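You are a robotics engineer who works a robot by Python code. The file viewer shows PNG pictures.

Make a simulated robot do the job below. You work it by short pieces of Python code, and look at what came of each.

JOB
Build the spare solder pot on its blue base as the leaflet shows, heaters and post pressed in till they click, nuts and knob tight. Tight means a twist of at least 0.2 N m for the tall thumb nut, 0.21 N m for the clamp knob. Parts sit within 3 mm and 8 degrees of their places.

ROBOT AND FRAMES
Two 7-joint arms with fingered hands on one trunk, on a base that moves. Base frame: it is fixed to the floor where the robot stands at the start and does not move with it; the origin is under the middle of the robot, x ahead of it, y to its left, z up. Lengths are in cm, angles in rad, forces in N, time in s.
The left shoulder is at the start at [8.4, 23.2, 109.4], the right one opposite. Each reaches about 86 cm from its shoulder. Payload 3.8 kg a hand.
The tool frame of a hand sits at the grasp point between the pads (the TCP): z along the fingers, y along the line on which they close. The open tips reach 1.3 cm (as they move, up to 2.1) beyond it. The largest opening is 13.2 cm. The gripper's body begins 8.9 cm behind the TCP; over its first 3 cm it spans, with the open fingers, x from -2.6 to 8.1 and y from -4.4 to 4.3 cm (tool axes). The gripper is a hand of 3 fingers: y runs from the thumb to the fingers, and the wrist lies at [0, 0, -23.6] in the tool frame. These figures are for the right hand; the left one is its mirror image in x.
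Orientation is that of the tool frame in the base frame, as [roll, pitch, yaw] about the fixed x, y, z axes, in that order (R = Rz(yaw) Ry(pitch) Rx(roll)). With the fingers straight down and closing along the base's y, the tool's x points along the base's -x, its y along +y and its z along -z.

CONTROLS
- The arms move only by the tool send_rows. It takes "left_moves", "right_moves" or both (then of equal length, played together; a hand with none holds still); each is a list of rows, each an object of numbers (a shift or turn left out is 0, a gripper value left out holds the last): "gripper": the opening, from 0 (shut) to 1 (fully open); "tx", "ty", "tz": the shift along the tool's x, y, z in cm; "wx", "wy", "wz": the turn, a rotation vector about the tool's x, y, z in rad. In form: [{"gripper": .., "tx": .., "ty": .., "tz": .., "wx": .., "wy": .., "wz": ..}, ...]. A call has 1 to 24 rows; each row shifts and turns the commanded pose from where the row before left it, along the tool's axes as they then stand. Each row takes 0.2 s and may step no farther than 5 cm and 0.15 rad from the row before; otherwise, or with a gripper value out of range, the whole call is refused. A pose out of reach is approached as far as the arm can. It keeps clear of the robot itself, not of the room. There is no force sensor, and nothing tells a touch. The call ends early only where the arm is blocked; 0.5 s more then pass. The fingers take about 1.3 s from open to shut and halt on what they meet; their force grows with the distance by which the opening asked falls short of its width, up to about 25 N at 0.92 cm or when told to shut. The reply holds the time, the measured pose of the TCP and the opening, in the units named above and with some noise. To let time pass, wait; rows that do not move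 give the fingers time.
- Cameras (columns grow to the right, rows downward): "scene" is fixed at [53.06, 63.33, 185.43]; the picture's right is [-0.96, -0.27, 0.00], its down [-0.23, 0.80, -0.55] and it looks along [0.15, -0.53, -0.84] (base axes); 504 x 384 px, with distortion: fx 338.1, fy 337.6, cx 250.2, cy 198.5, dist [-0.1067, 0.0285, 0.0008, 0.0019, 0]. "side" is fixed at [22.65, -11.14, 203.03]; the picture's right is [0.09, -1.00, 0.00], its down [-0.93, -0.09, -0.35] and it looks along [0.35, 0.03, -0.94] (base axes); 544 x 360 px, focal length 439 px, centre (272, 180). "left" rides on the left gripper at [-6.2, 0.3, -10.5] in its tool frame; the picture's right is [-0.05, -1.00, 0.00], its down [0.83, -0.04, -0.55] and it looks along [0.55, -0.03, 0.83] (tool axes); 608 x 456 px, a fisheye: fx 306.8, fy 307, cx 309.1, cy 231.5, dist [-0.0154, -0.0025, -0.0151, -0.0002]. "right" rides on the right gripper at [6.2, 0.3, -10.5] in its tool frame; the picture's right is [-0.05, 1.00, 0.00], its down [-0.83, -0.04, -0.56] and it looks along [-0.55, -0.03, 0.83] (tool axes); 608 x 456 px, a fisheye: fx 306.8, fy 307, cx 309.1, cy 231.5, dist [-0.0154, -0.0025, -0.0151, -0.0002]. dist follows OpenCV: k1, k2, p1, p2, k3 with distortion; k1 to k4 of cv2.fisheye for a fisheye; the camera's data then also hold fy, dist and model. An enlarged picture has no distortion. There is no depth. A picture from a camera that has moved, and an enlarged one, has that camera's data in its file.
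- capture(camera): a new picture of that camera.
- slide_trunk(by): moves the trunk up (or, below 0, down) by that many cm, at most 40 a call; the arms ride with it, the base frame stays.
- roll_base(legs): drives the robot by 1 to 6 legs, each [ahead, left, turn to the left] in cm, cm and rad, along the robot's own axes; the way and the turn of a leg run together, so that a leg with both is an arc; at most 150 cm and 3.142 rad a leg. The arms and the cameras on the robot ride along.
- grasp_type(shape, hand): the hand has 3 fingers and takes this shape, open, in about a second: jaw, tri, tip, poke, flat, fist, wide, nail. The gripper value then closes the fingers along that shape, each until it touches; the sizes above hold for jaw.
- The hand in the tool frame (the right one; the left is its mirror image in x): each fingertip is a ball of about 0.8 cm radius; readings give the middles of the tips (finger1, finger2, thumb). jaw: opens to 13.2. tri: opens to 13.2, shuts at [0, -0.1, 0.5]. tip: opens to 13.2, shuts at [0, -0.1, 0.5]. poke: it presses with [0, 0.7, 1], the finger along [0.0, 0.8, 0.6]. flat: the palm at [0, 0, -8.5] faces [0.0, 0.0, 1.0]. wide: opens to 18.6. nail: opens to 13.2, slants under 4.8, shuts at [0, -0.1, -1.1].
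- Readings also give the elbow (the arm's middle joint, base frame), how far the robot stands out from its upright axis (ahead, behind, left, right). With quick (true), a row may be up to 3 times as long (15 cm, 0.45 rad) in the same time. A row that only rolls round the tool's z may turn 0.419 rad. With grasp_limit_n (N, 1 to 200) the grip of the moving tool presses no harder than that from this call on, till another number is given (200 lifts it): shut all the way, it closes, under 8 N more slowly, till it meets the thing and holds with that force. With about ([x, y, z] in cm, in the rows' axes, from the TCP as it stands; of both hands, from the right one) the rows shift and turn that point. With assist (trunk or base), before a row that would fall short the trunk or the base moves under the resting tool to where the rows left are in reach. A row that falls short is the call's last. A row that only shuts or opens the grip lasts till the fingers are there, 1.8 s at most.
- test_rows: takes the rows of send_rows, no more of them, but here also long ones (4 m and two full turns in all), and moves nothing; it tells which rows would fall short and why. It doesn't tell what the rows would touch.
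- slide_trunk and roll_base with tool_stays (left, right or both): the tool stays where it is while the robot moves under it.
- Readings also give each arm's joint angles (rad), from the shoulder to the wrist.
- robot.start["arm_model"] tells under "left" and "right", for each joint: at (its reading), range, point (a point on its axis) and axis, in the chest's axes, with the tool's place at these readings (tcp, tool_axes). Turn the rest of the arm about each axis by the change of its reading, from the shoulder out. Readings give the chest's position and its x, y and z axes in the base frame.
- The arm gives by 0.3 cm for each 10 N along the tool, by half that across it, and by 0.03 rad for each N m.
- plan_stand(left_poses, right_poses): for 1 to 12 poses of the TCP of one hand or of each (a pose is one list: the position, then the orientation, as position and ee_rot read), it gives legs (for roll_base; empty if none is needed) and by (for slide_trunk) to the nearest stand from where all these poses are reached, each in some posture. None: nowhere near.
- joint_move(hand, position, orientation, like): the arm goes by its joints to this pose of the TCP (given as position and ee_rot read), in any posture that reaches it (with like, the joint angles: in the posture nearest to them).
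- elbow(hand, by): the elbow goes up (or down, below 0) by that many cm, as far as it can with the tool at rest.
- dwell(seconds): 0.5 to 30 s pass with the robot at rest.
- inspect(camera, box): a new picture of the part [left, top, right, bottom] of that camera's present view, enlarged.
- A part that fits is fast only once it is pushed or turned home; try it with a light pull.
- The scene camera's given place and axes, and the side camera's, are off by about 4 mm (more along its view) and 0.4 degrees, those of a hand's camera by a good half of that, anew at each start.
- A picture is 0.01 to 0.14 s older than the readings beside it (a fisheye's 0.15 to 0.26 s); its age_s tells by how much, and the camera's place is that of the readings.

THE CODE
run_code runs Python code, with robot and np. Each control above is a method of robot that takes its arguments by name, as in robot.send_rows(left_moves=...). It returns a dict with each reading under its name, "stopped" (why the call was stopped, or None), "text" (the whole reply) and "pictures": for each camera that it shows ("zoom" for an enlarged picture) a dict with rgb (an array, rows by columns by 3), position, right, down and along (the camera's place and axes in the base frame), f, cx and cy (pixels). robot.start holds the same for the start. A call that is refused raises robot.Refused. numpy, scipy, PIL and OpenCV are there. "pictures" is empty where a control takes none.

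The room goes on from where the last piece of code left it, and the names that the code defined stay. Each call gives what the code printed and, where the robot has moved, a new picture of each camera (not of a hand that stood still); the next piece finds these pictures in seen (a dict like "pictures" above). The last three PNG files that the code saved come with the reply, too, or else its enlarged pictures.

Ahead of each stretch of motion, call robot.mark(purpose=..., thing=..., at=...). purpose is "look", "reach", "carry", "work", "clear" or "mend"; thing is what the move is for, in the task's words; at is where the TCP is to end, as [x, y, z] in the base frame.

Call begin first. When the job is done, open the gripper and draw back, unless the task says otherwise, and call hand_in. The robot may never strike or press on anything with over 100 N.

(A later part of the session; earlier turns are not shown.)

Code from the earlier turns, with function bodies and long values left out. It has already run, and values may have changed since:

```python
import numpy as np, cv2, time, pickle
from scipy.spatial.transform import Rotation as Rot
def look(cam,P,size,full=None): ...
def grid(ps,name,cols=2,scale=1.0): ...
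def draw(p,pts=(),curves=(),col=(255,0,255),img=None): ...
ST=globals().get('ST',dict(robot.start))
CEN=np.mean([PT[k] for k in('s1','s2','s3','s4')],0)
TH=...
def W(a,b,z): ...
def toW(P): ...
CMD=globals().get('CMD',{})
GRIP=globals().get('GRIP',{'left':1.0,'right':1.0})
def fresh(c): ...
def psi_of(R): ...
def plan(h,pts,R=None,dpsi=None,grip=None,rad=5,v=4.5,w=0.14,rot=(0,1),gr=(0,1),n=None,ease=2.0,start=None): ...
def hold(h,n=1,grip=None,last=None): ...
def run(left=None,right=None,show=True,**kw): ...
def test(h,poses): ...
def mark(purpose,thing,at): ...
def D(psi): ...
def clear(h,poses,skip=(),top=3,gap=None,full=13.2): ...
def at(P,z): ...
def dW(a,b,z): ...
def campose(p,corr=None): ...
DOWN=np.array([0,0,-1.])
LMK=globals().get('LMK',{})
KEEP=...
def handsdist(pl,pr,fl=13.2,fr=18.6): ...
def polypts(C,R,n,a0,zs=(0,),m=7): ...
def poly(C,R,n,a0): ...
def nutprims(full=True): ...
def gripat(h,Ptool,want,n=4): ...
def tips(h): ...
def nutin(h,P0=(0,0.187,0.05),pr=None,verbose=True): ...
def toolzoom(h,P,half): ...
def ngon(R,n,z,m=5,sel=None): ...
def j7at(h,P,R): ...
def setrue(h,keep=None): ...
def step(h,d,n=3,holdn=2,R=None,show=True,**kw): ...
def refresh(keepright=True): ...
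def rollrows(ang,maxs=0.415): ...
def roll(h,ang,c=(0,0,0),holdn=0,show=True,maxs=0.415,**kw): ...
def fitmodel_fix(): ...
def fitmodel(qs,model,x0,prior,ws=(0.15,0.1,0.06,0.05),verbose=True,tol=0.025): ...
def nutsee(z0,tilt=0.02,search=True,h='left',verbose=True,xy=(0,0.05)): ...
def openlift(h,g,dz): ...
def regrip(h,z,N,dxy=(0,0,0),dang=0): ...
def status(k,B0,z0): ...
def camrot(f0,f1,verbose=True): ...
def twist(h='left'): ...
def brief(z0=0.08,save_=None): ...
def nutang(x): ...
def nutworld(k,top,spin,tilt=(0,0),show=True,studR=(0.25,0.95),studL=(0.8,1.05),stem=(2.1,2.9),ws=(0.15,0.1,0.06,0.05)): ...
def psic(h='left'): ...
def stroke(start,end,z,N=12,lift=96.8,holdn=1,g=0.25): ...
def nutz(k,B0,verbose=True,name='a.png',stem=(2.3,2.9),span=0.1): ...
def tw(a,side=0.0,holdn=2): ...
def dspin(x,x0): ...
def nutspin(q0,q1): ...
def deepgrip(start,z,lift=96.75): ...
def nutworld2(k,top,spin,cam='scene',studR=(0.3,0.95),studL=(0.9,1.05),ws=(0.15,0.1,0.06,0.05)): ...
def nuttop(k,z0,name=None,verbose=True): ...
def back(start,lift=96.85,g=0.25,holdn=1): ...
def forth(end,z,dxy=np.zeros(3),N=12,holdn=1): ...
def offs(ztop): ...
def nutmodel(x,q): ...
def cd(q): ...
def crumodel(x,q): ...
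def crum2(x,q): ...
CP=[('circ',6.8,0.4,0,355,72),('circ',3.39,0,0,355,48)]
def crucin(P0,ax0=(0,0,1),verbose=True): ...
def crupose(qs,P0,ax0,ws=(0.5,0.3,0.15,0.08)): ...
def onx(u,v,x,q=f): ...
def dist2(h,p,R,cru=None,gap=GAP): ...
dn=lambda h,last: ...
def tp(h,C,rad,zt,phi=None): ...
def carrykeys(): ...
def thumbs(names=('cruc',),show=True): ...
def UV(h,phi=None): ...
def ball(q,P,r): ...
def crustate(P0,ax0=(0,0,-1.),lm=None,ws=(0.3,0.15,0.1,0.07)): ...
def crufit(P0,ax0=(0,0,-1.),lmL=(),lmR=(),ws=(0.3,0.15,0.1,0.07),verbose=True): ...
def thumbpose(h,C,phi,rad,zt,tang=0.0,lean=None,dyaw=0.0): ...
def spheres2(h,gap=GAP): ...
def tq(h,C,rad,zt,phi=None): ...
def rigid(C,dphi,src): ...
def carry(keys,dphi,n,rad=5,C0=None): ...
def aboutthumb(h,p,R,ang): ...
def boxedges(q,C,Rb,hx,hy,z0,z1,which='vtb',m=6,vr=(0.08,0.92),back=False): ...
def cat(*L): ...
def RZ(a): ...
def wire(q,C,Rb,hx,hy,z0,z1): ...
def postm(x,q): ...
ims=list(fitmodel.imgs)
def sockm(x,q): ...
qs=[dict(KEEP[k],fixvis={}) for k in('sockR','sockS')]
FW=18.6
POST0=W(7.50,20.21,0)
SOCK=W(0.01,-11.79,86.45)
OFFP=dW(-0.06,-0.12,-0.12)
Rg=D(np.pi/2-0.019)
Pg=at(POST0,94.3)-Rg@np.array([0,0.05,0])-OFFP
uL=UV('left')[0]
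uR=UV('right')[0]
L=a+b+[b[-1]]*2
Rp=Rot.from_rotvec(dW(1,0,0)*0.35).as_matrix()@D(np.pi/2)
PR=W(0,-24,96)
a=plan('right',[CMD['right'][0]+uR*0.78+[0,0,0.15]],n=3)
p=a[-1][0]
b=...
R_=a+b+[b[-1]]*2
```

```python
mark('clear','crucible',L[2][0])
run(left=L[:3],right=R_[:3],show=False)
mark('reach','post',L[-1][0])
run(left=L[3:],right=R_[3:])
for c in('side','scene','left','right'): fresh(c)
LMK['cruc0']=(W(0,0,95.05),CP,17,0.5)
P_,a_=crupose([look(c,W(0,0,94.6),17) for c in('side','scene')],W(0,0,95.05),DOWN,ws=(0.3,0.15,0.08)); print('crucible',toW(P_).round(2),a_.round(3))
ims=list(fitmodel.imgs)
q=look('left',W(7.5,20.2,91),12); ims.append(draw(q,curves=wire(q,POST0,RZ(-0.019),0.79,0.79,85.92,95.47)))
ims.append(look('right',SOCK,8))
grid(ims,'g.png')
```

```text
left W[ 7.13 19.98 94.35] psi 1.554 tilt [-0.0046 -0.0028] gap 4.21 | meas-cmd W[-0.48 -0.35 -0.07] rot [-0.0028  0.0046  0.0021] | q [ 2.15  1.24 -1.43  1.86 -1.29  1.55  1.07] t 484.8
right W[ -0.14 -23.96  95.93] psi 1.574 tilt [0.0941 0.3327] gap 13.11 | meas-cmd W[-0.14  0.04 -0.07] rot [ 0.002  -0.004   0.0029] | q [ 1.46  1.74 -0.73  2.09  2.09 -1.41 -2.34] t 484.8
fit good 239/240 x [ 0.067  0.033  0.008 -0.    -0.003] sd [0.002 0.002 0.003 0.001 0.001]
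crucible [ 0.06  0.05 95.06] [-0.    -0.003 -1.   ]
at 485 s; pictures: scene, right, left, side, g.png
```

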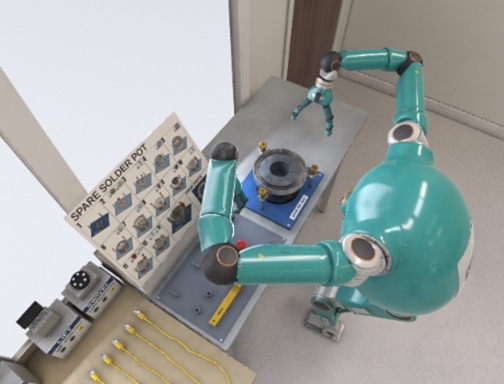

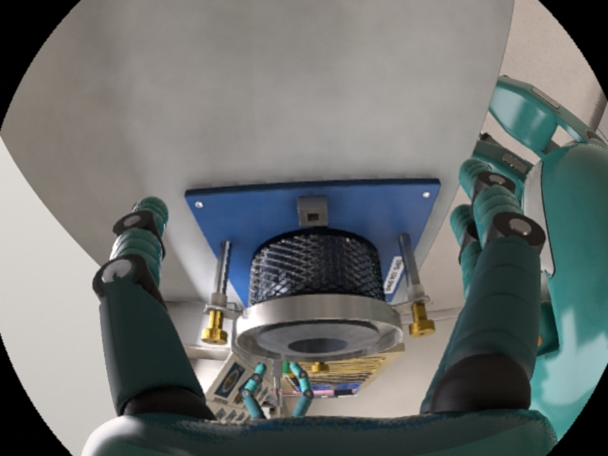

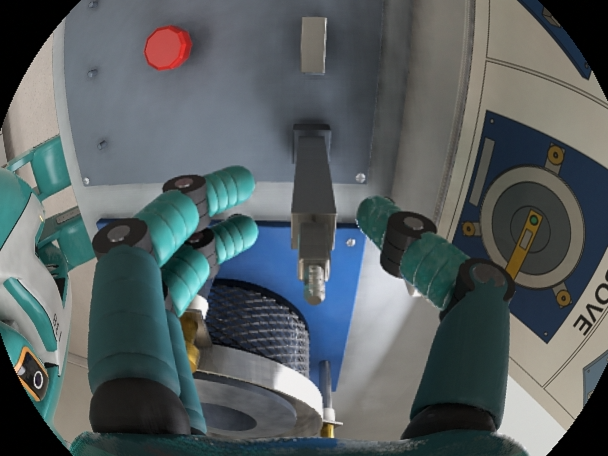

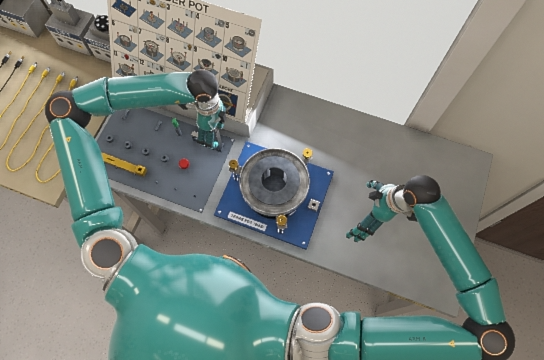

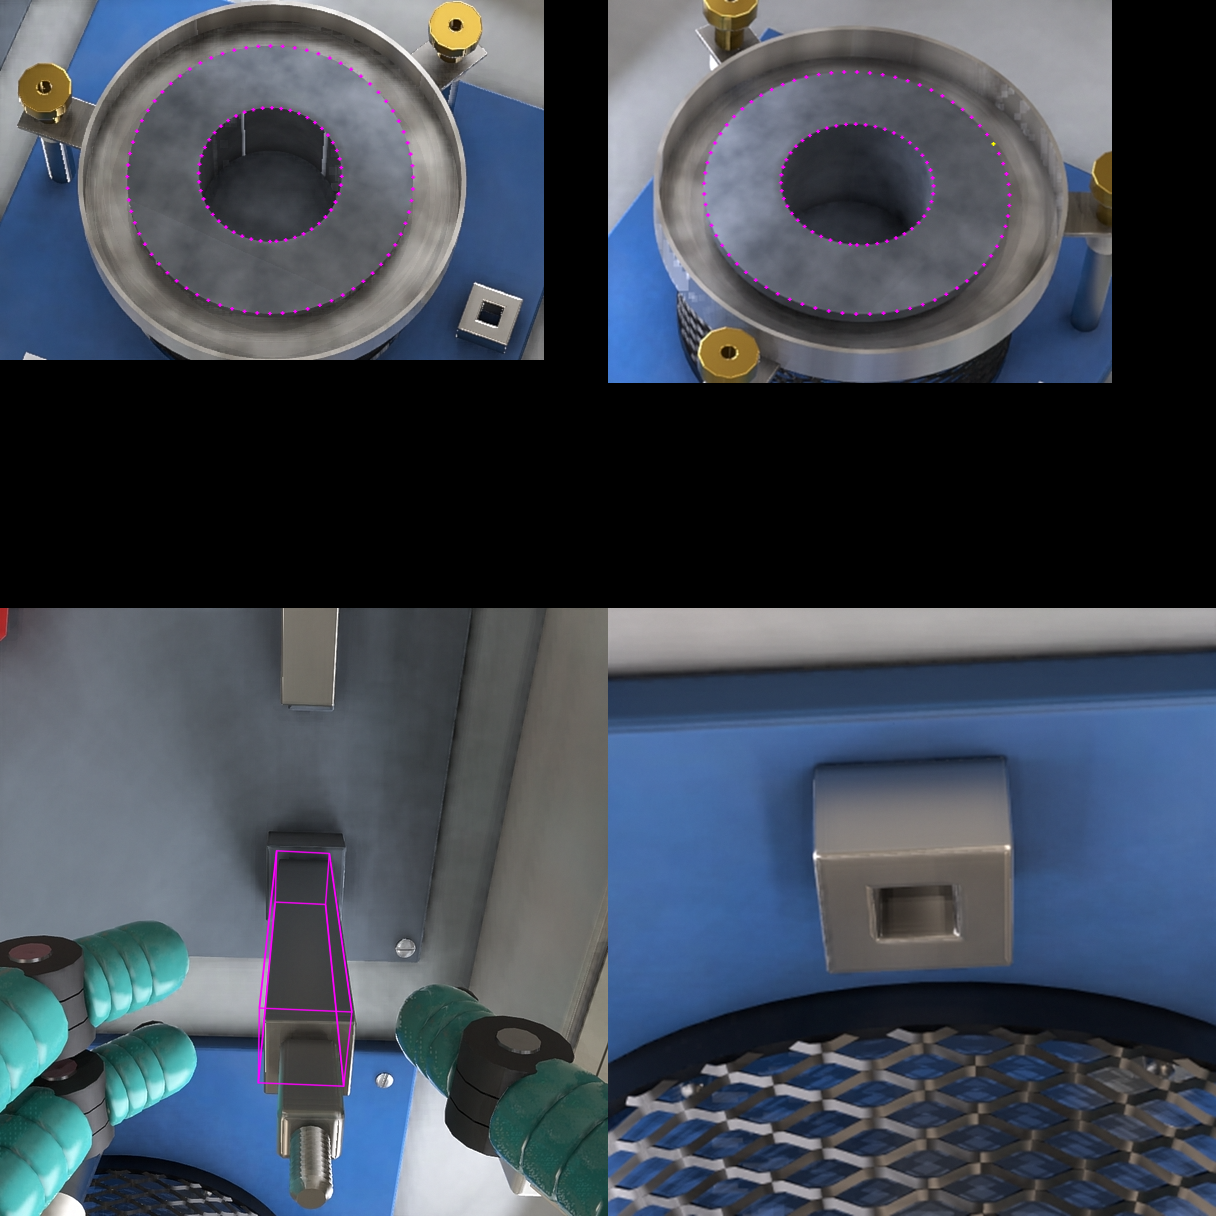

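```python
FLIP=np.diag([1.,-1,-1])
HB,LB,HS,LS=0.79,9.56,0.475,1.95
def postin(x0=(0,0,-1.1,0,0,0),prior=(.3,.3,.3,.02,.02,.04),ws=(0.3,0.15,0.08,0.05,0.03),tenon=False):
    fresh('left'); P0=np.array(x0[:3])
    qs=[dict(toolzoom('left',P0+[0,0,-1],55),fixvis={}),dict(toolzoom('left',P0+[0,0,6.0],55),fixvis={})]
    def m(x,q):
        Rb=Rot.from_rotvec(x[3:6]).as_matrix()@FLIP; C=x[:3]
        L=[boxedges(q,C,Rb,HB,HB,-LB,0,'vtb',16,(0.03,0.98)),boxedges(q,C,Rb,HS,HS,0,LS,'v',5,(0.25,0.85))]
        X,N=boxedges(q,C,Rb,HB,HB,-LB,0,'T'); L.append((X[10:],N[10:]))
        return cat(*L)
    x=fitmodel(qs,m,x0,prior,ws=ws); postin.ims=list(fitmodel.imgs); return x
xq=postin((0.2,-0.3,-1.1,0,0,0))
grid(postin.ims,'g.png')
print(ST['left_fingertips'],ST.get('chest_position'),[k for k in ST])
```

```text
fit good 68/134 x [-0.155 -0.283 -1.267  0.002  0.001 -0.023] sd [0.012 0.003 0.022 0.    0.001 0.004]
[[-1.23, 2.92, 0.37], [1.2, 2.89, 0.48], [-0.05, -2.87, 0.42]] None ['stopped', 'text', 'time', 'left_position', 'left_ee_rot', 'left_finger_gap', 'left_shape', 'left_fingertips', 'left_joint angles', 'left_elbow', 'right_position', 'right_ee_rot', 'right_finger_gap', 'right_shape', 'right_fingertips', 'right_joint angles', 'right_elbow', 'trunk travel left (down, up)', 'robot x, y, heading', 'stands out', 'chest position', 'chest axes', 'pictures', 'arm_model', "left joints allow a turn about the tool's z of", "right joints allow a turn about the tool's z of"]
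at 485 s; pictures: g.png
```

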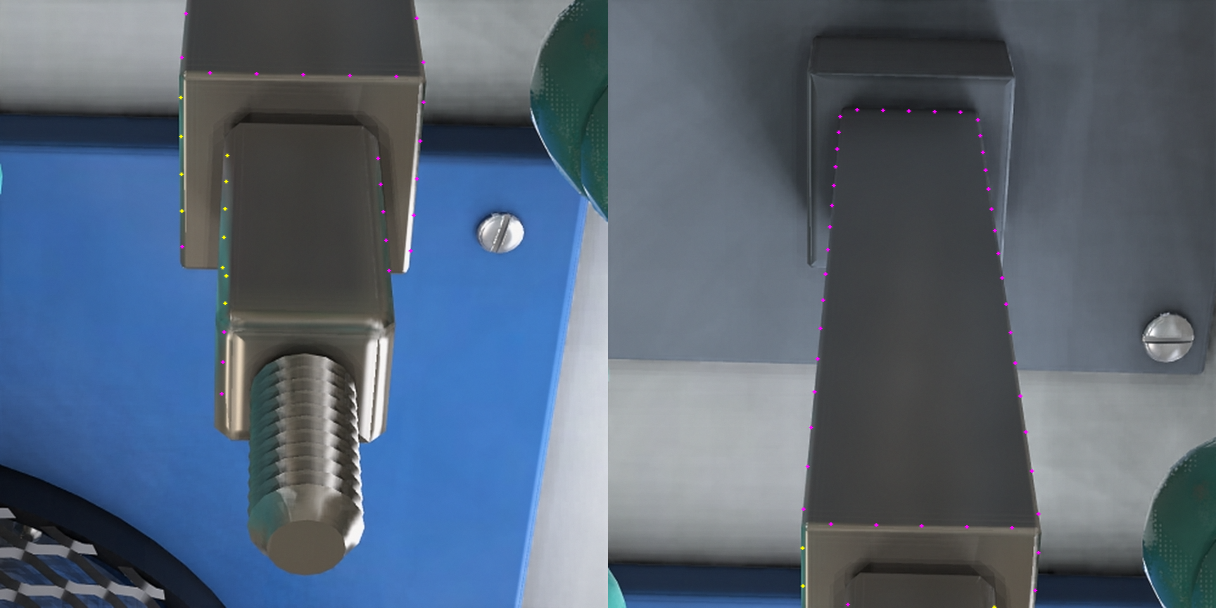

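```python
HB=0.8
p,R=CMD['left']; p1=p+R@np.array([-0.12,-0.35,0.0]); R1=R@Rot.from_rotvec([0,0,-0.012]).as_matrix()
a=plan('left',[p1],R=R1,grip=2.7/FW,n=3)
mark('reach','post',p1)
run(left=a+[a[-1]]+hold('left',1,grip=0,last=a[-1])+hold('left',2,grip=0,last=a[-1]),grasp_limit_n=200)
print(ST['left_fingertips'])
xq=postin((0,0.05,-1.15,0,0,0),ws=(0.2,0.1,0.06,0.04,0.03))
grid(postin.ims,'g.png')
```

```text
left W[ 7.56 20.11 94.23] psi 1.571 tilt [-0.0033 -0.0022] gap 0.93 | meas-cmd W[-0.4  -0.33 -0.19] rot [-0.0022  0.0033  0.0071] | q [ 2.14  1.24 -1.43  1.85 -1.29  1.55  1.07] t 487.5
[[-1.18, 1.65, 0.49], [1.25, 0.42, 0.19], [0.01, -1.05, 0.28]]
fit good 63/124 x [-0.087  0.369 -1.134  0.025  0.009  0.147] sd [0.012 0.002 0.022 0.    0.001 0.004]
at 487 s; pictures: scene, left, side, g.png
```

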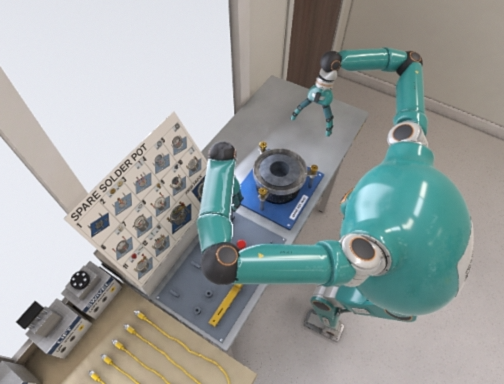

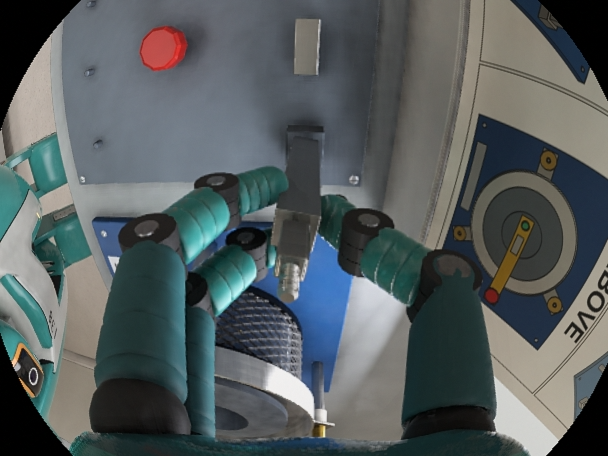

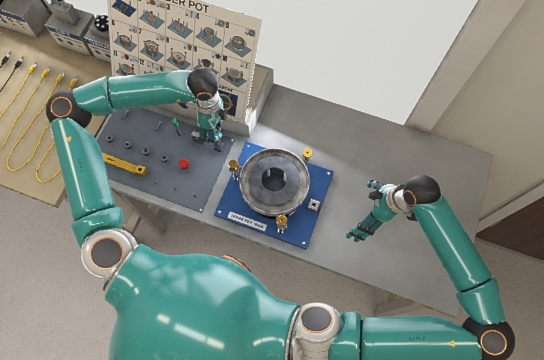

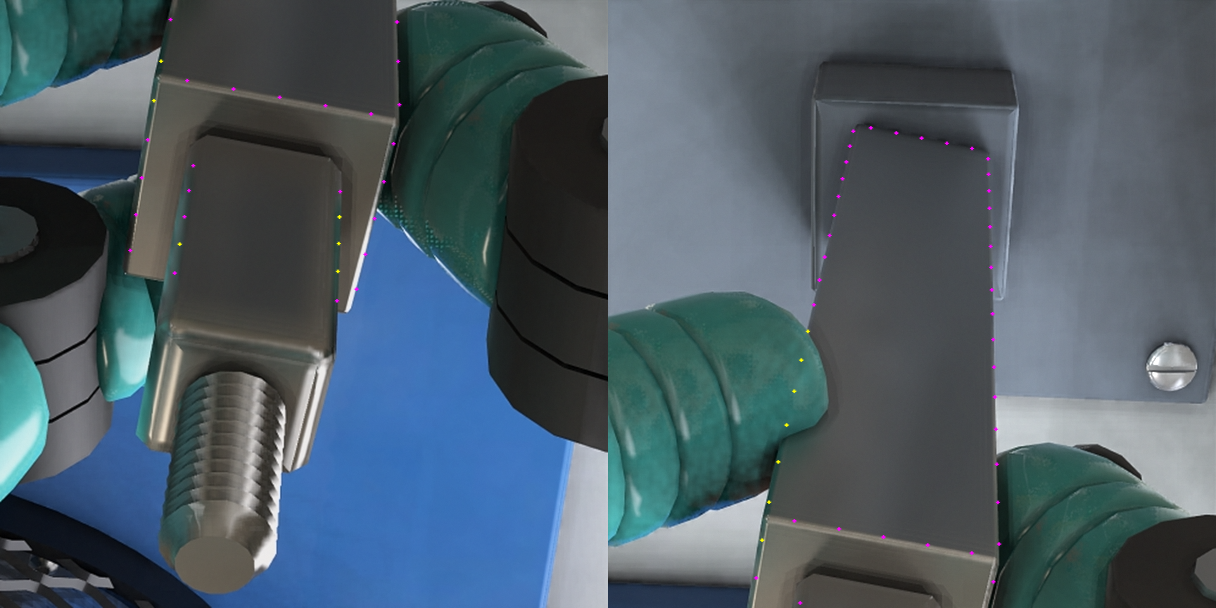

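```python
p,R=CMD['left']; Pp=p+R@np.array([0.0,0.05,0])   # where the post stands, in commanded terms
R1=D(2.25); p1=Pp-R1@np.array([0,0.42,0])
GRIP['left']=0.93/FW
a=hold('left',1,grip=3.8/FW); b=plan('left',[p1],R=R1,n=6,start=a[-1])
print(clear('left',a+b,full=FW,skip=('post',)))
mark('mend','post',p1)
run(left=a+b+[b[-1]]*2)
def postin(x0,prior=(.3,.3,.3,.02,.02,.06),ws=(0.3,0.15,0.08,0.05,0.03)):
    fresh('left'); P0=np.array(x0[:3])
    qs=[dict(toolzoom('left',P0+[0,0,-1],55),fixvis={}),dict(toolzoom('left',P0+[0,0,6.0],55),fixvis={})]
    def m(x,q):
        Rb=Rot.from_rotvec([x[3],x[4],0]).as_matrix()@Rot.from_rotvec([0,0,x[5]]).as_matrix()@FLIP; C=x[:3]
        return cat(boxedges(q,C,Rb,HB-.008,HB-.008,-LB,0,'vTb',16,(0.03,0.98)),boxedges(q,C,Rb,HS,HS,0,LS,'v',5,(0.25,0.85)))
    x=fitmodel(qs,m,x0,prior,ws=ws); postin.ims=list(fitmodel.imgs); return x
xq=postin((0,0.42,-1.15,0,0,np.pi/4))
grid(postin.ims,'g.png')
```

```text
[('leaflet', (2.73, 2)), ('skim', (5.18, 6)), ('nutL', (5.64, 3))]
left W[ 7.92 20.56 94.35] psi 2.257 tilt [-0.0017 -0.0051] gap 3.76 | meas-cmd W[-0.32 -0.15 -0.07] rot [-0.0051  0.0017  0.0069] | q [ 2.21  1.25 -1.51  1.84 -1.26  1.51  1.73] t 490.3
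fit good 98/186 x [ 0.048  0.456 -1.124  0.004 -0.009  0.842] sd [0.01  0.002 0.018 0.    0.001 0.002]
at 490 s; pictures: scene, left, side, g.png
```

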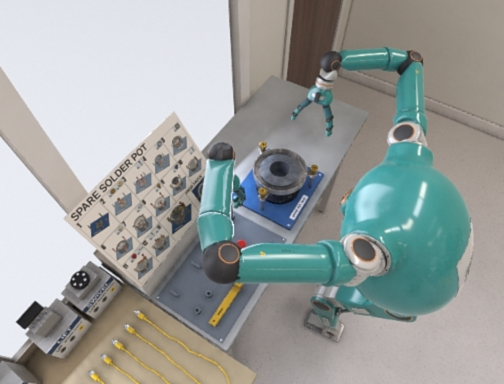

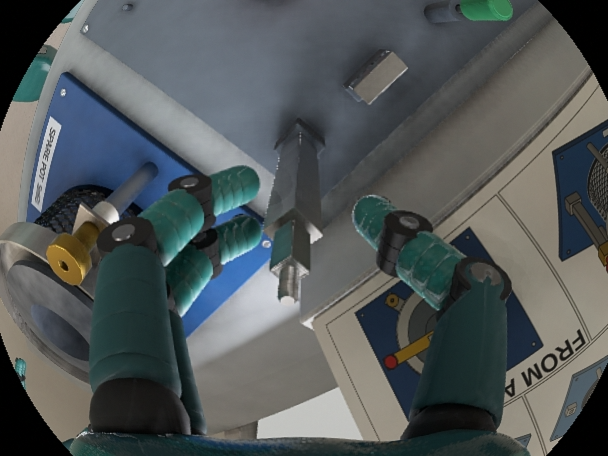

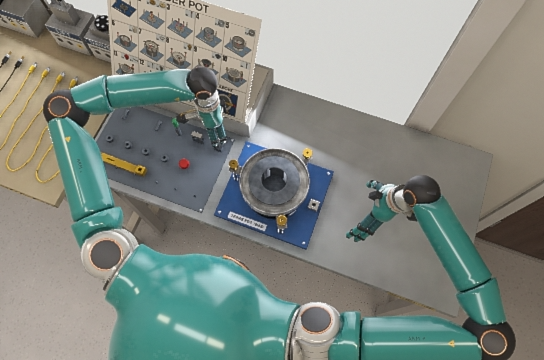

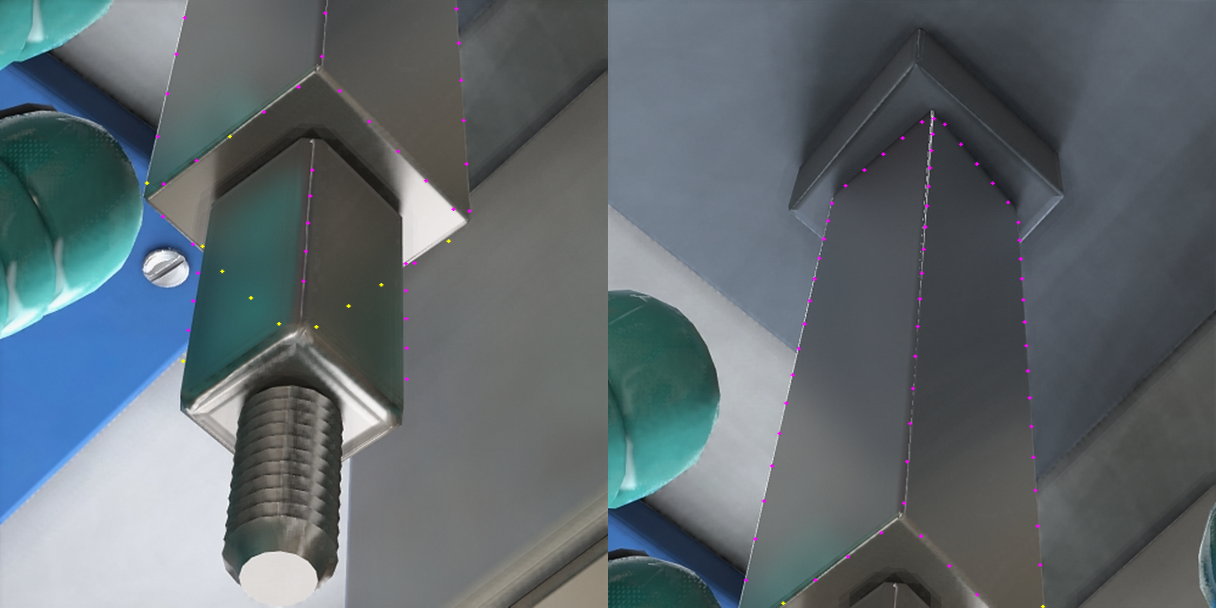

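```python
KEEP['skim5']=look('left',W(7.5,26.6,87),7); KEEP['probe5']=look('left',W(7.6,33.0,89.5),10)
p,R=CMD['left']; Pp=p+R@np.array([0.03,0.45,0]); R1=R@Rot.from_rotvec([0,0,0.057]).as_matrix(); p1=Pp-R1@np.array([0,0.42,0])
a=plan('left',[p1],R=R1,grip=1.9/FW,n=3)
mark('mend','post',p1)
run(left=a+[a[-1]]+hold('left',3,grip=0,last=a[-1]),grasp_limit_n=18)
print(ST['left_fingertips'])
xq=postin((0,0.42,-1.15,0,0,np.pi/4),ws=(0.2,0.1,0.06,0.04,0.03))
grid(postin.ims,'g.png')
```

```text
left W[ 7.93 20.52 94.31] psi 2.201 tilt [-0.0001 -0.0043] gap 0.87 | meas-cmd W[-0.31 -0.12 -0.11] rot [-0.0043  0.0001  0.0079] | q [ 2.2   1.25 -1.5   1.84 -1.26  1.52  1.68] t 492.7
[[-1.21, 1.36, 0.59], [1.2, 1.1, 0.44], [-0.04, -1.36, 0.32]]
fit good 81/186 x [ 0.058  0.41  -1.106  0.004 -0.011  0.739] sd [0.014 0.002 0.023 0.    0.001 0.002]
at 493 s; pictures: scene, left, side, g.png
```

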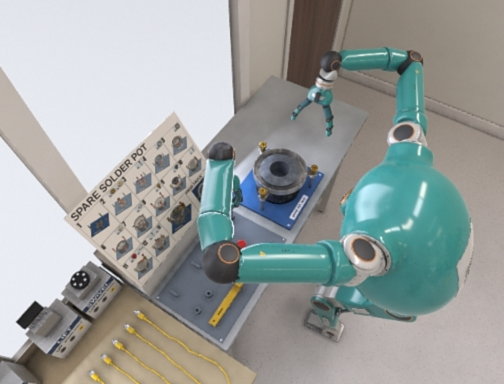

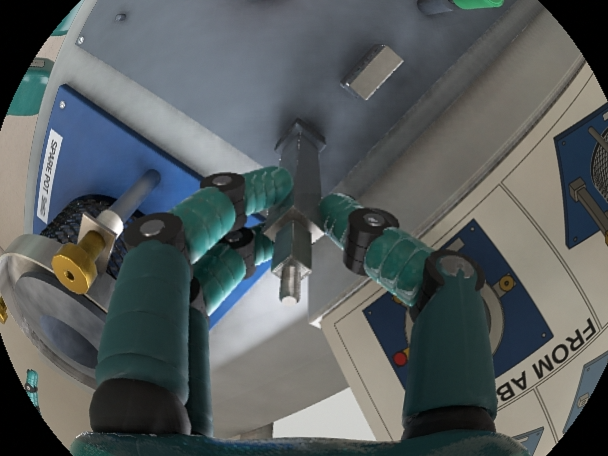

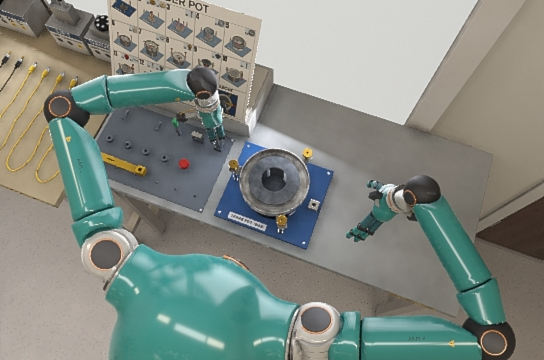

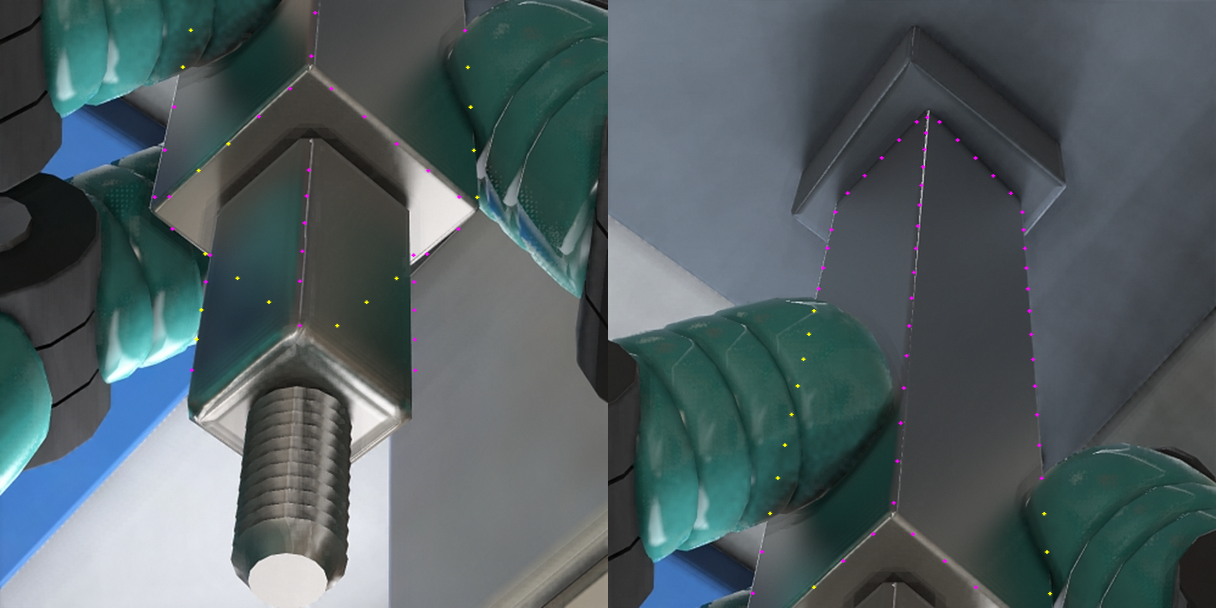

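```python
mark('carry','post',W(0,-11.8,95))
a=plan('left',[CMD['left'][0]+[0,0,3.0]],n=5)
run(left=a)
print(ST['left_fingertips'])
xq=postin(xq,ws=(0.2,0.1,0.06,0.04,0.03))
fresh('side'); fresh('scene')
grid(postin.ims+[look('side',W(7.5,20.2,90),10),toolzoom('left',[0,0.4,9.5],40)],'g.png')
```

```text
left W[ 7.95 20.42 97.23] psi 2.201 tilt [-0.0001 -0.0043] gap 0.81 | meas-cmd W[-0.3  -0.22 -0.19] rot [-0.0043  0.0001  0.0079] | q [ 2.25  1.25 -1.47  1.81 -1.23  1.58  1.67] t 494.0
[[-1.21, 1.36, 0.59], [1.2, 1.1, 0.44], [0.0, -1.15, 0.38]]
fit good 89/186 x [ 0.028  0.504 -1.056  0.041  0.009  0.722] sd [0.013 0.002 0.022 0.    0.001 0.002]
at 494 s; pictures: scene, left, side, g.png
```

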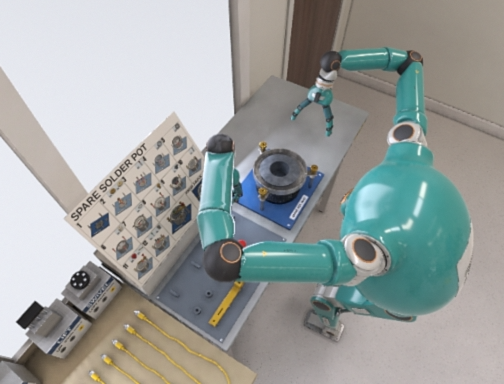

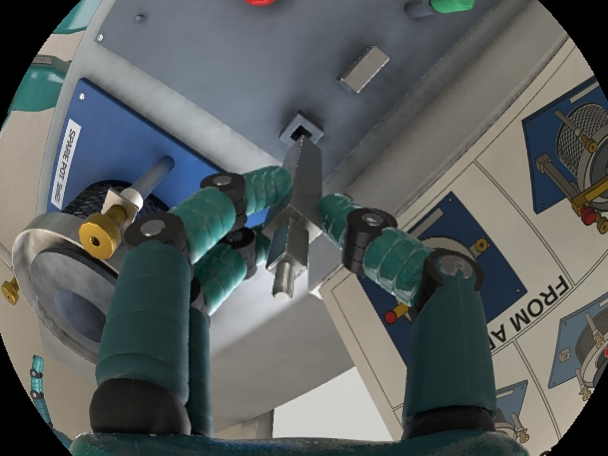

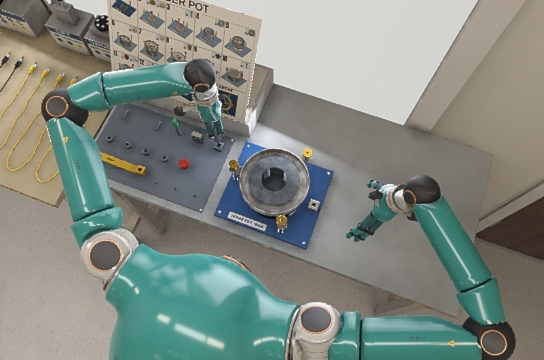

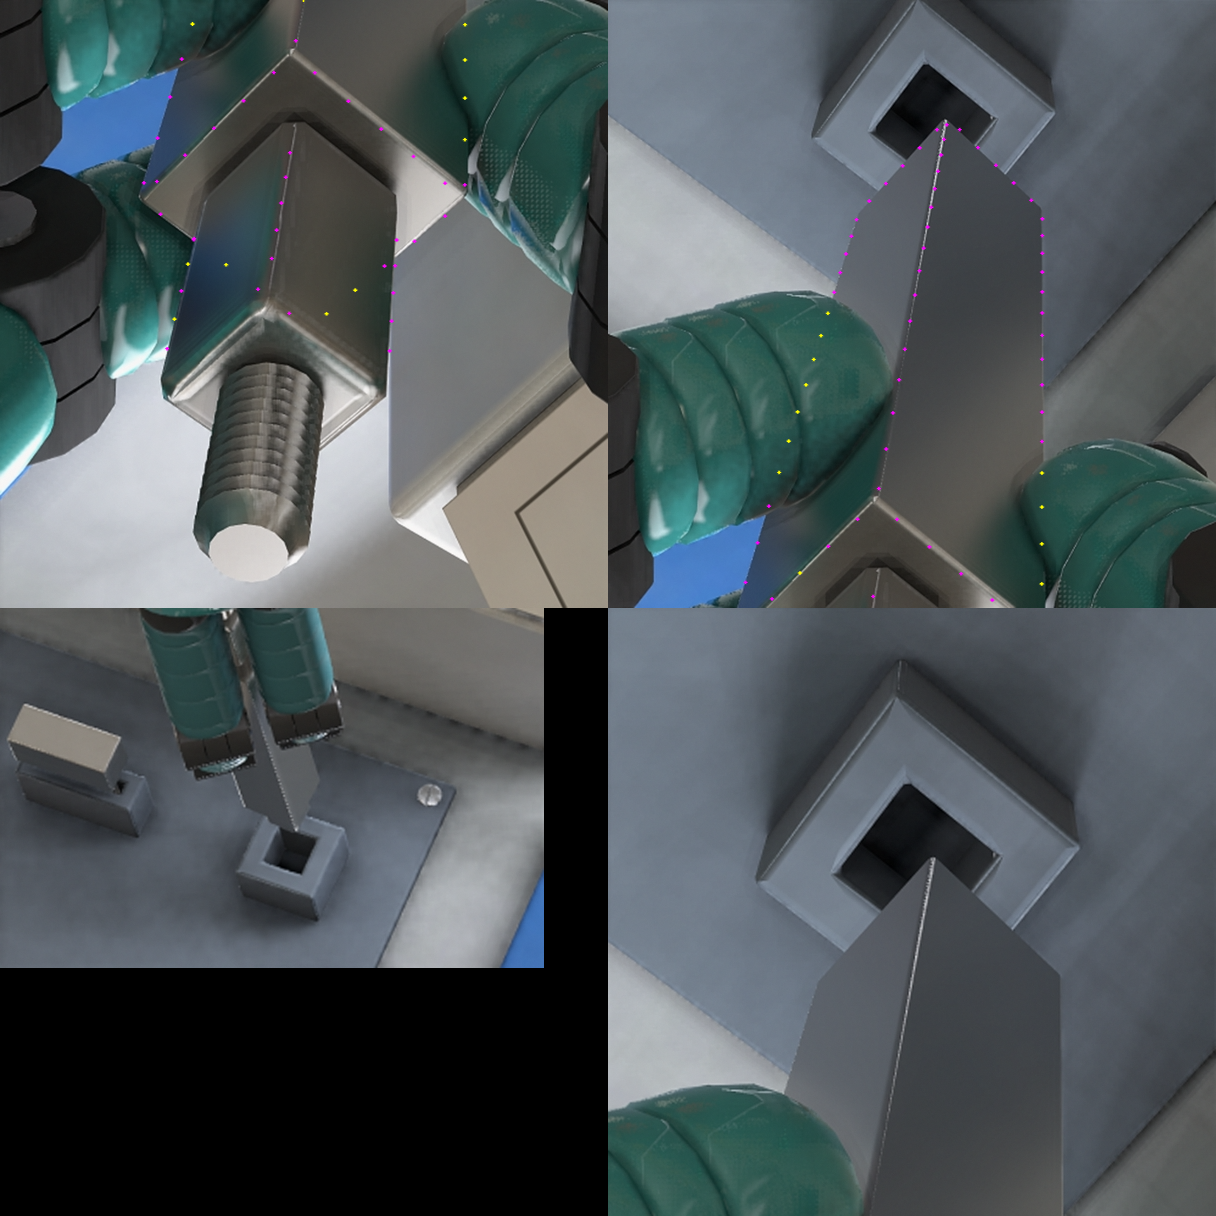

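```python
def postR(x): return Rot.from_rotvec([x[3],x[4],0]).as_matrix()@Rot.from_rotvec([0,0,x[5]]).as_matrix()@FLIP
LT=1.6
def handfor(Ptool,Rb,Pw,yaw,near):
    """hand pose that puts the part's point Ptool at Pw with the part upright at this yaw (mod 90 deg)"""
    Rs=[RZ(yaw+k*np.pi/2)@Rb.T for k in range(4)]; R=min(Rs,key=lambda R:Rot.from_matrix(R@near.T).magnitude())
    return Pw-R@Ptool,R
Rb=postR(xq); tip=xq[:3]+Rb@[0,0,-LB-LT]
OFFS=dW(-0.2,-0.25,-0.13)
p,R=handfor(tip,Rb,at(SOCK,87.15),0.01,D(2.36)); p=p-OFFS
print(toW(p),psi_of(R)-TH,R[:,2])
p0=CMD['left'][0]
L=plan('left',[at(p0,107.5),at(p,107.5),p],R=R,rad=[5.5,4.0],v=4.2,rot=(0.1,0.7)); L+=[L[-1]]*2
for P_,R_,g in L: print(toW(P_+R_@tip).round(1),end=' ')
print(); print(clear('left',L,skip=('post',),gap=1.0),handsdist(L,hold('right',len(L)),FW,FW)); test('left',L)
```

```text
[  0.5274 -11.2035  97.3647] 2.3029637188179057 [-0.0405 -0.0096 -0.9991]
[ 8.3 20.5 88.4] [ 8.3 20.5 91.4] [ 8.  19.6 95.4] [ 7.2 16.2 97.3] [ 6.2 12.2 97.4] [ 5.1  8.2 97.4] [ 4.1  4.1 97.4] [ 3.1  0.1 97.4] [ 2.1 -3.9 97.4] [ 1.1 -7.9 97.4] [  0.3 -11.2  95.5] [  0.2 -11.5  91.4] [  0.2 -11.5  88.3] [  0.2 -11.5  87.3] [  0.2 -11.5  87.3] [  0.2 -11.5  87.3] 
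[('drip', (1.26, 13)), ('cruc', (3.14, 15)), ('mesh', (3.92, 13))] 9.1
left 16 rows: every row is in reach
left fingertips at the last pose, as now bent (base frame): [[58.9, -18.5, 96.9], [60.3, -20.5, 97.0], [61.8, -18.4, 97.0]]
at 494 s; pictures: scene, side
```

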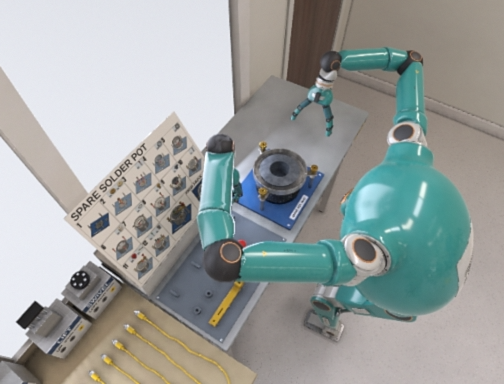

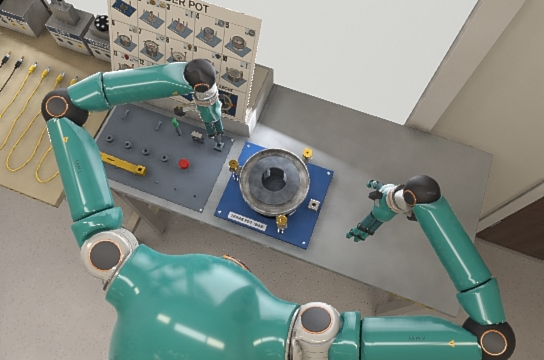

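```python
L=plan('left',[at(p0,108.1),at(p,108.1),p],R=R,rad=[6,3.2],v=3.7,rot=(0.1,0.7),ease=3); L+=[L[-1]]*2
print(len(L),[tuple(toW(P_+R_@tip).round(1)) for P_,R_,g in L[9:]])
mark('carry','post',p)
run(left=L)
print(ST['left_fingertips'])
xq=postin(xq,ws=(0.2,0.1,0.06,0.04,0.03))
for c in('side','scene','right'): fresh(c)
grid([look('left',at(SOCK,87.5),6),look('right',at(SOCK,87.5),7),look('side',at(SOCK,88),8),postin.ims[0]],'g.png')
```

```text
19 [(np.float64(2.7), np.float64(-1.4), np.float64(98.0)), (np.float64(1.8), np.float64(-5.0), np.float64(98.0)), (np.float64(1.0), np.float64(-8.5), np.float64(98.0)), (np.float64(0.3), np.float64(-11.3), np.float64(96.3)), (np.float64(0.2), np.float64(-11.5), np.float64(92.7)), (np.float64(0.2), np.float64(-11.5), np.float64(89.7)), (np.float64(0.2), np.float64(-11.5), np.float64(87.9)), (np.float64(0.2), np.float64(-11.5), np.float64(87.3)), (np.float64(0.2), np.float64(-11.5), np.float64(87.3)), (np.float64(0.2), np.float64(-11.5), np.float64(87.3))]
left W[  0.41 -11.6   97.36] psi 2.310 tilt [-0.0425 -0.0148] gap 0.66 | meas-cmd W[-0.12 -0.39 -0.  ] rot [-0.0049  0.0021  0.0074] | q [ 2.44  0.41 -1.48  1.4  -1.1   1.48  2.22] t 497.9
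[[-1.21, 1.36, 0.59], [1.27, 0.77, 0.34], [0.05, -1.09, 0.26]]
fit good 75/186 x [-0.239  0.478 -1.237  0.064  0.038  0.529] sd [0.012 0.002 0.021 0.    0.001 0.002]
at 498 s; pictures: scene, left, side, g.png
```

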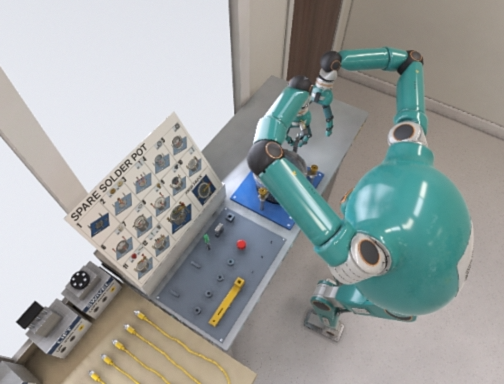

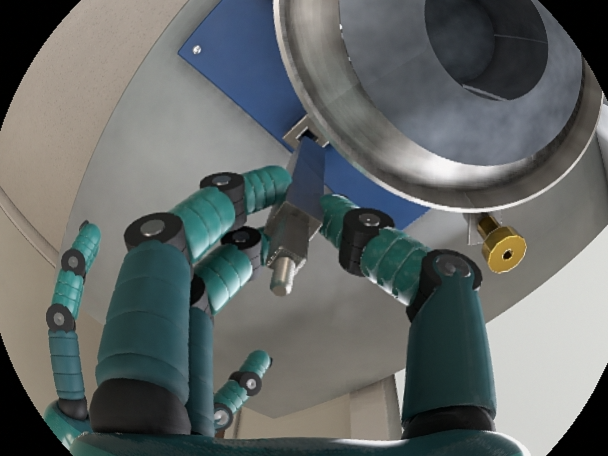

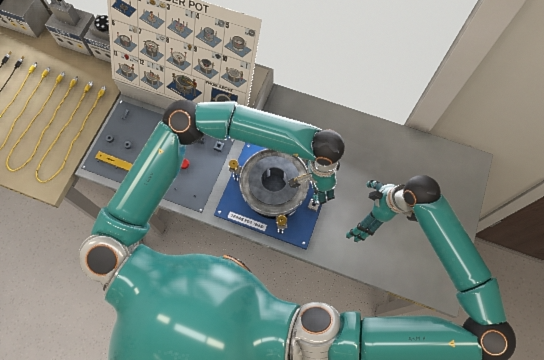

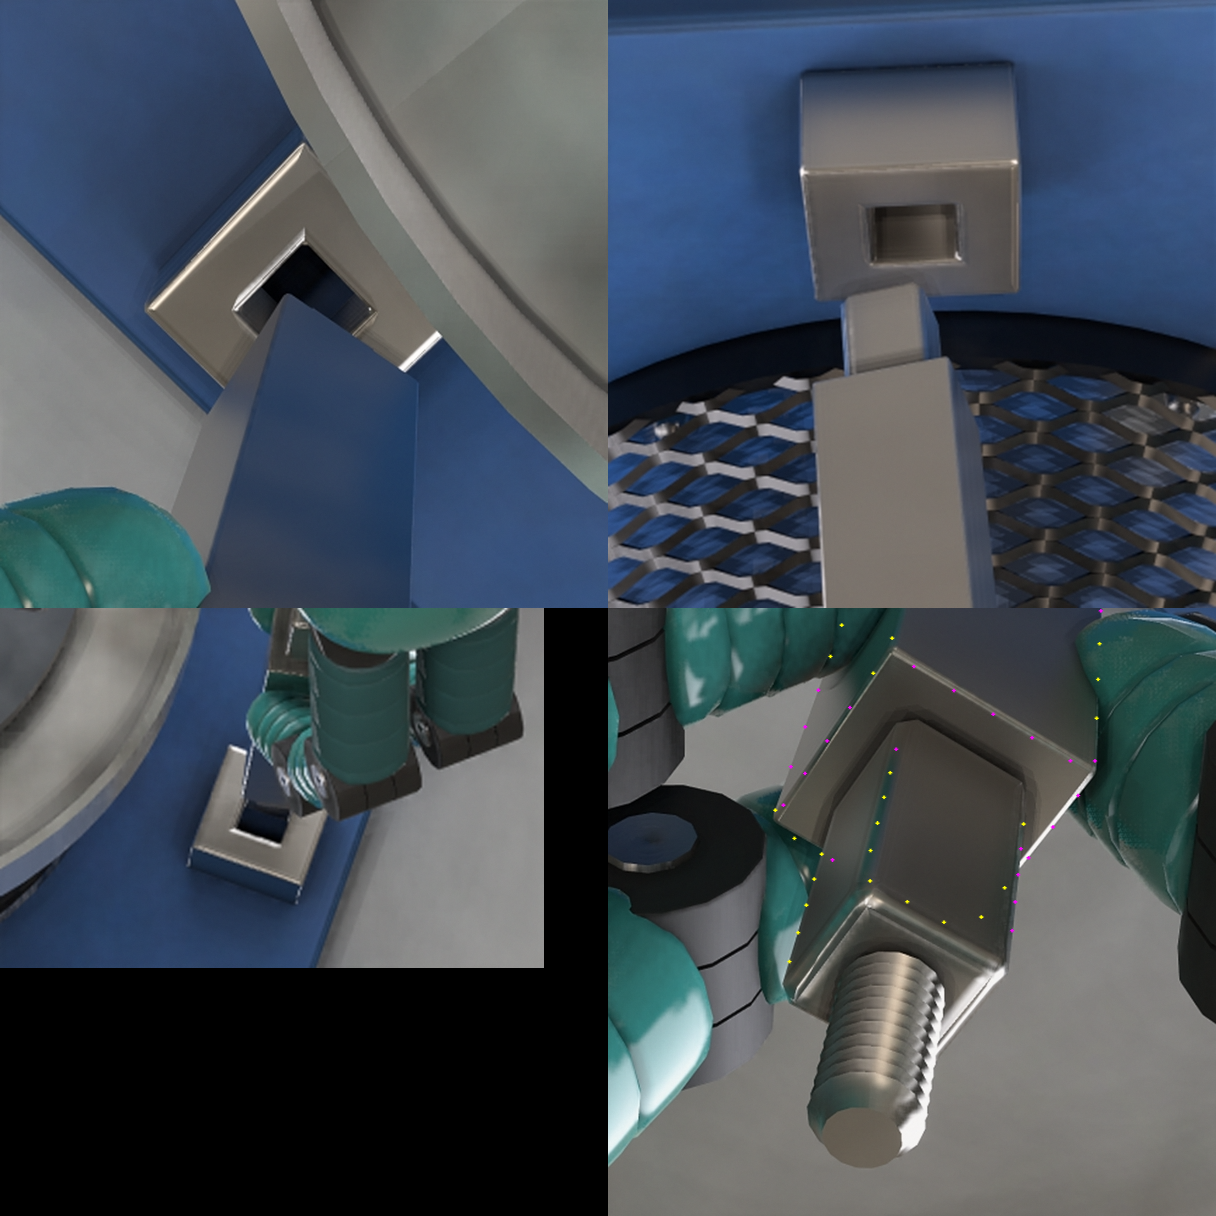

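```python
HT=0.49
def postworld(x0,ws=(0.25,0.12,0.07,0.04,0.03),sock=True,zoomz=87.8):
    """x: tip offset from the socket's top middle (a,b,z), tilt a,b, yaw; then a shift for each hand camera"""
    for c in('left','right'): fresh(c)
    qs=[dict(look('left',at(SOCK,zoomz),7),fixvis={}),dict(look('left',at(SOCK,x0[2]+SOCK[2]+11.5),4.5),fixvis={}),dict(look('right',at(SOCK,zoomz),8),fixvis={}),dict(look('right',at(SOCK,x0[2]+SOCK[2]+10),9),fixvis={})]
    for i,q in enumerate(qs): q['k']=i
    def m(x,q):
        Rb=Rot.from_rotvec(dW(-x[4],x[3],0)).as_matrix()@RZ(x[5]); C=SOCK+dW(*x[:3])+Rb@[0,0,LB+LT]
        d=dW(*(x[6:9] if q['cam']=='left' else x[9:12])); L=[]
        if q['k'] in(0,2): L+=[boxedges(q,C-d,Rb,HB-.008,HB-.008,-LB,-LB+4,'vb',8,(0.08,0.98)),boxedges(q,at(SOCK,0)-d,RZ(SY),1.28,1.28,84.88,SOCK[2]-0.02,'vTb',3),boxedges(q,at(SOCK,0)-d,RZ(SY),0.545,0.545,84.0,SOCK[2]-0.04,'T')]
        if q['k']==2 and x0[2]>-0.8: L+=[boxedges(q,C-d,Rb,HT,HT,-LB-LT,-LB,'v',5,(0.15+max(0,-x0[2])/1.6,0.75))]
        if q['k'] in(1,3): L+=[boxedges(q,C-d,Rb,HB-.008,HB-.008,-3.0,0,'vt' if q['k']==3 else 'vT',7,(0.03,0.98)),boxedges(q,C-d,Rb,HS,HS,0,LS,'v',5,(0.25,0.85))]
        return cat(*L)
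    x=fitmodel(qs,m,x0,[.3,.3,.3,.03,.03,.1]+[.15]*6,ws=ws,verbose=False); postworld.ims=list(fitmodel.imgs)
    print('tip',x[:3].round(3),'lean',x[3:5].round(4),'yaw %.3f'%x[5],'cams',x[6:].round(2),'good %.2f'%fitmodel.good,'t %.1f'%ST['time']); return x
SY=0.005
def guess(xq,off):
    p,R=CMD['left']; Rw=R@postR(xq); tip=p+off+R@(xq[:3]+postR(xq)@[0,0,-LB-LT]); up=toW(CEN+Rw[:,2])-toW(CEN); e=toW(CEN+Rw[:,0])-toW(CEN)
    return np.r_[toW(tip)-toW(SOCK),up[:2],(np.arctan2(e[1],e[0])+np.pi/4)%(np.pi/2)-np.pi/4,[0]*6]
xq=postin(xq,ws=(0.1,0.06,0.04,0.03))
g0=guess(xq,OFFS); print(g0.round(3))
xw=postworld(g0)
grid(postworld.ims,'g.png')
```

```text
fit good 74/186 x [-0.224  0.478 -1.212  0.064  0.037  0.529] sd [0.012 0.002 0.022 0.    0.001 0.002]
[ 0.256  0.154  0.865 -0.036  0.005  0.204  0.     0.     0.     0.     0.     0.   ]
tip [ 0.315 -0.039  0.892] lean [-0.0394  0.0141] yaw 0.212 cams [-0.12  0.17  0.07  0.07  0.07 -0.09] good 0.72 t 497.9
at 498 s; pictures: g.png
```

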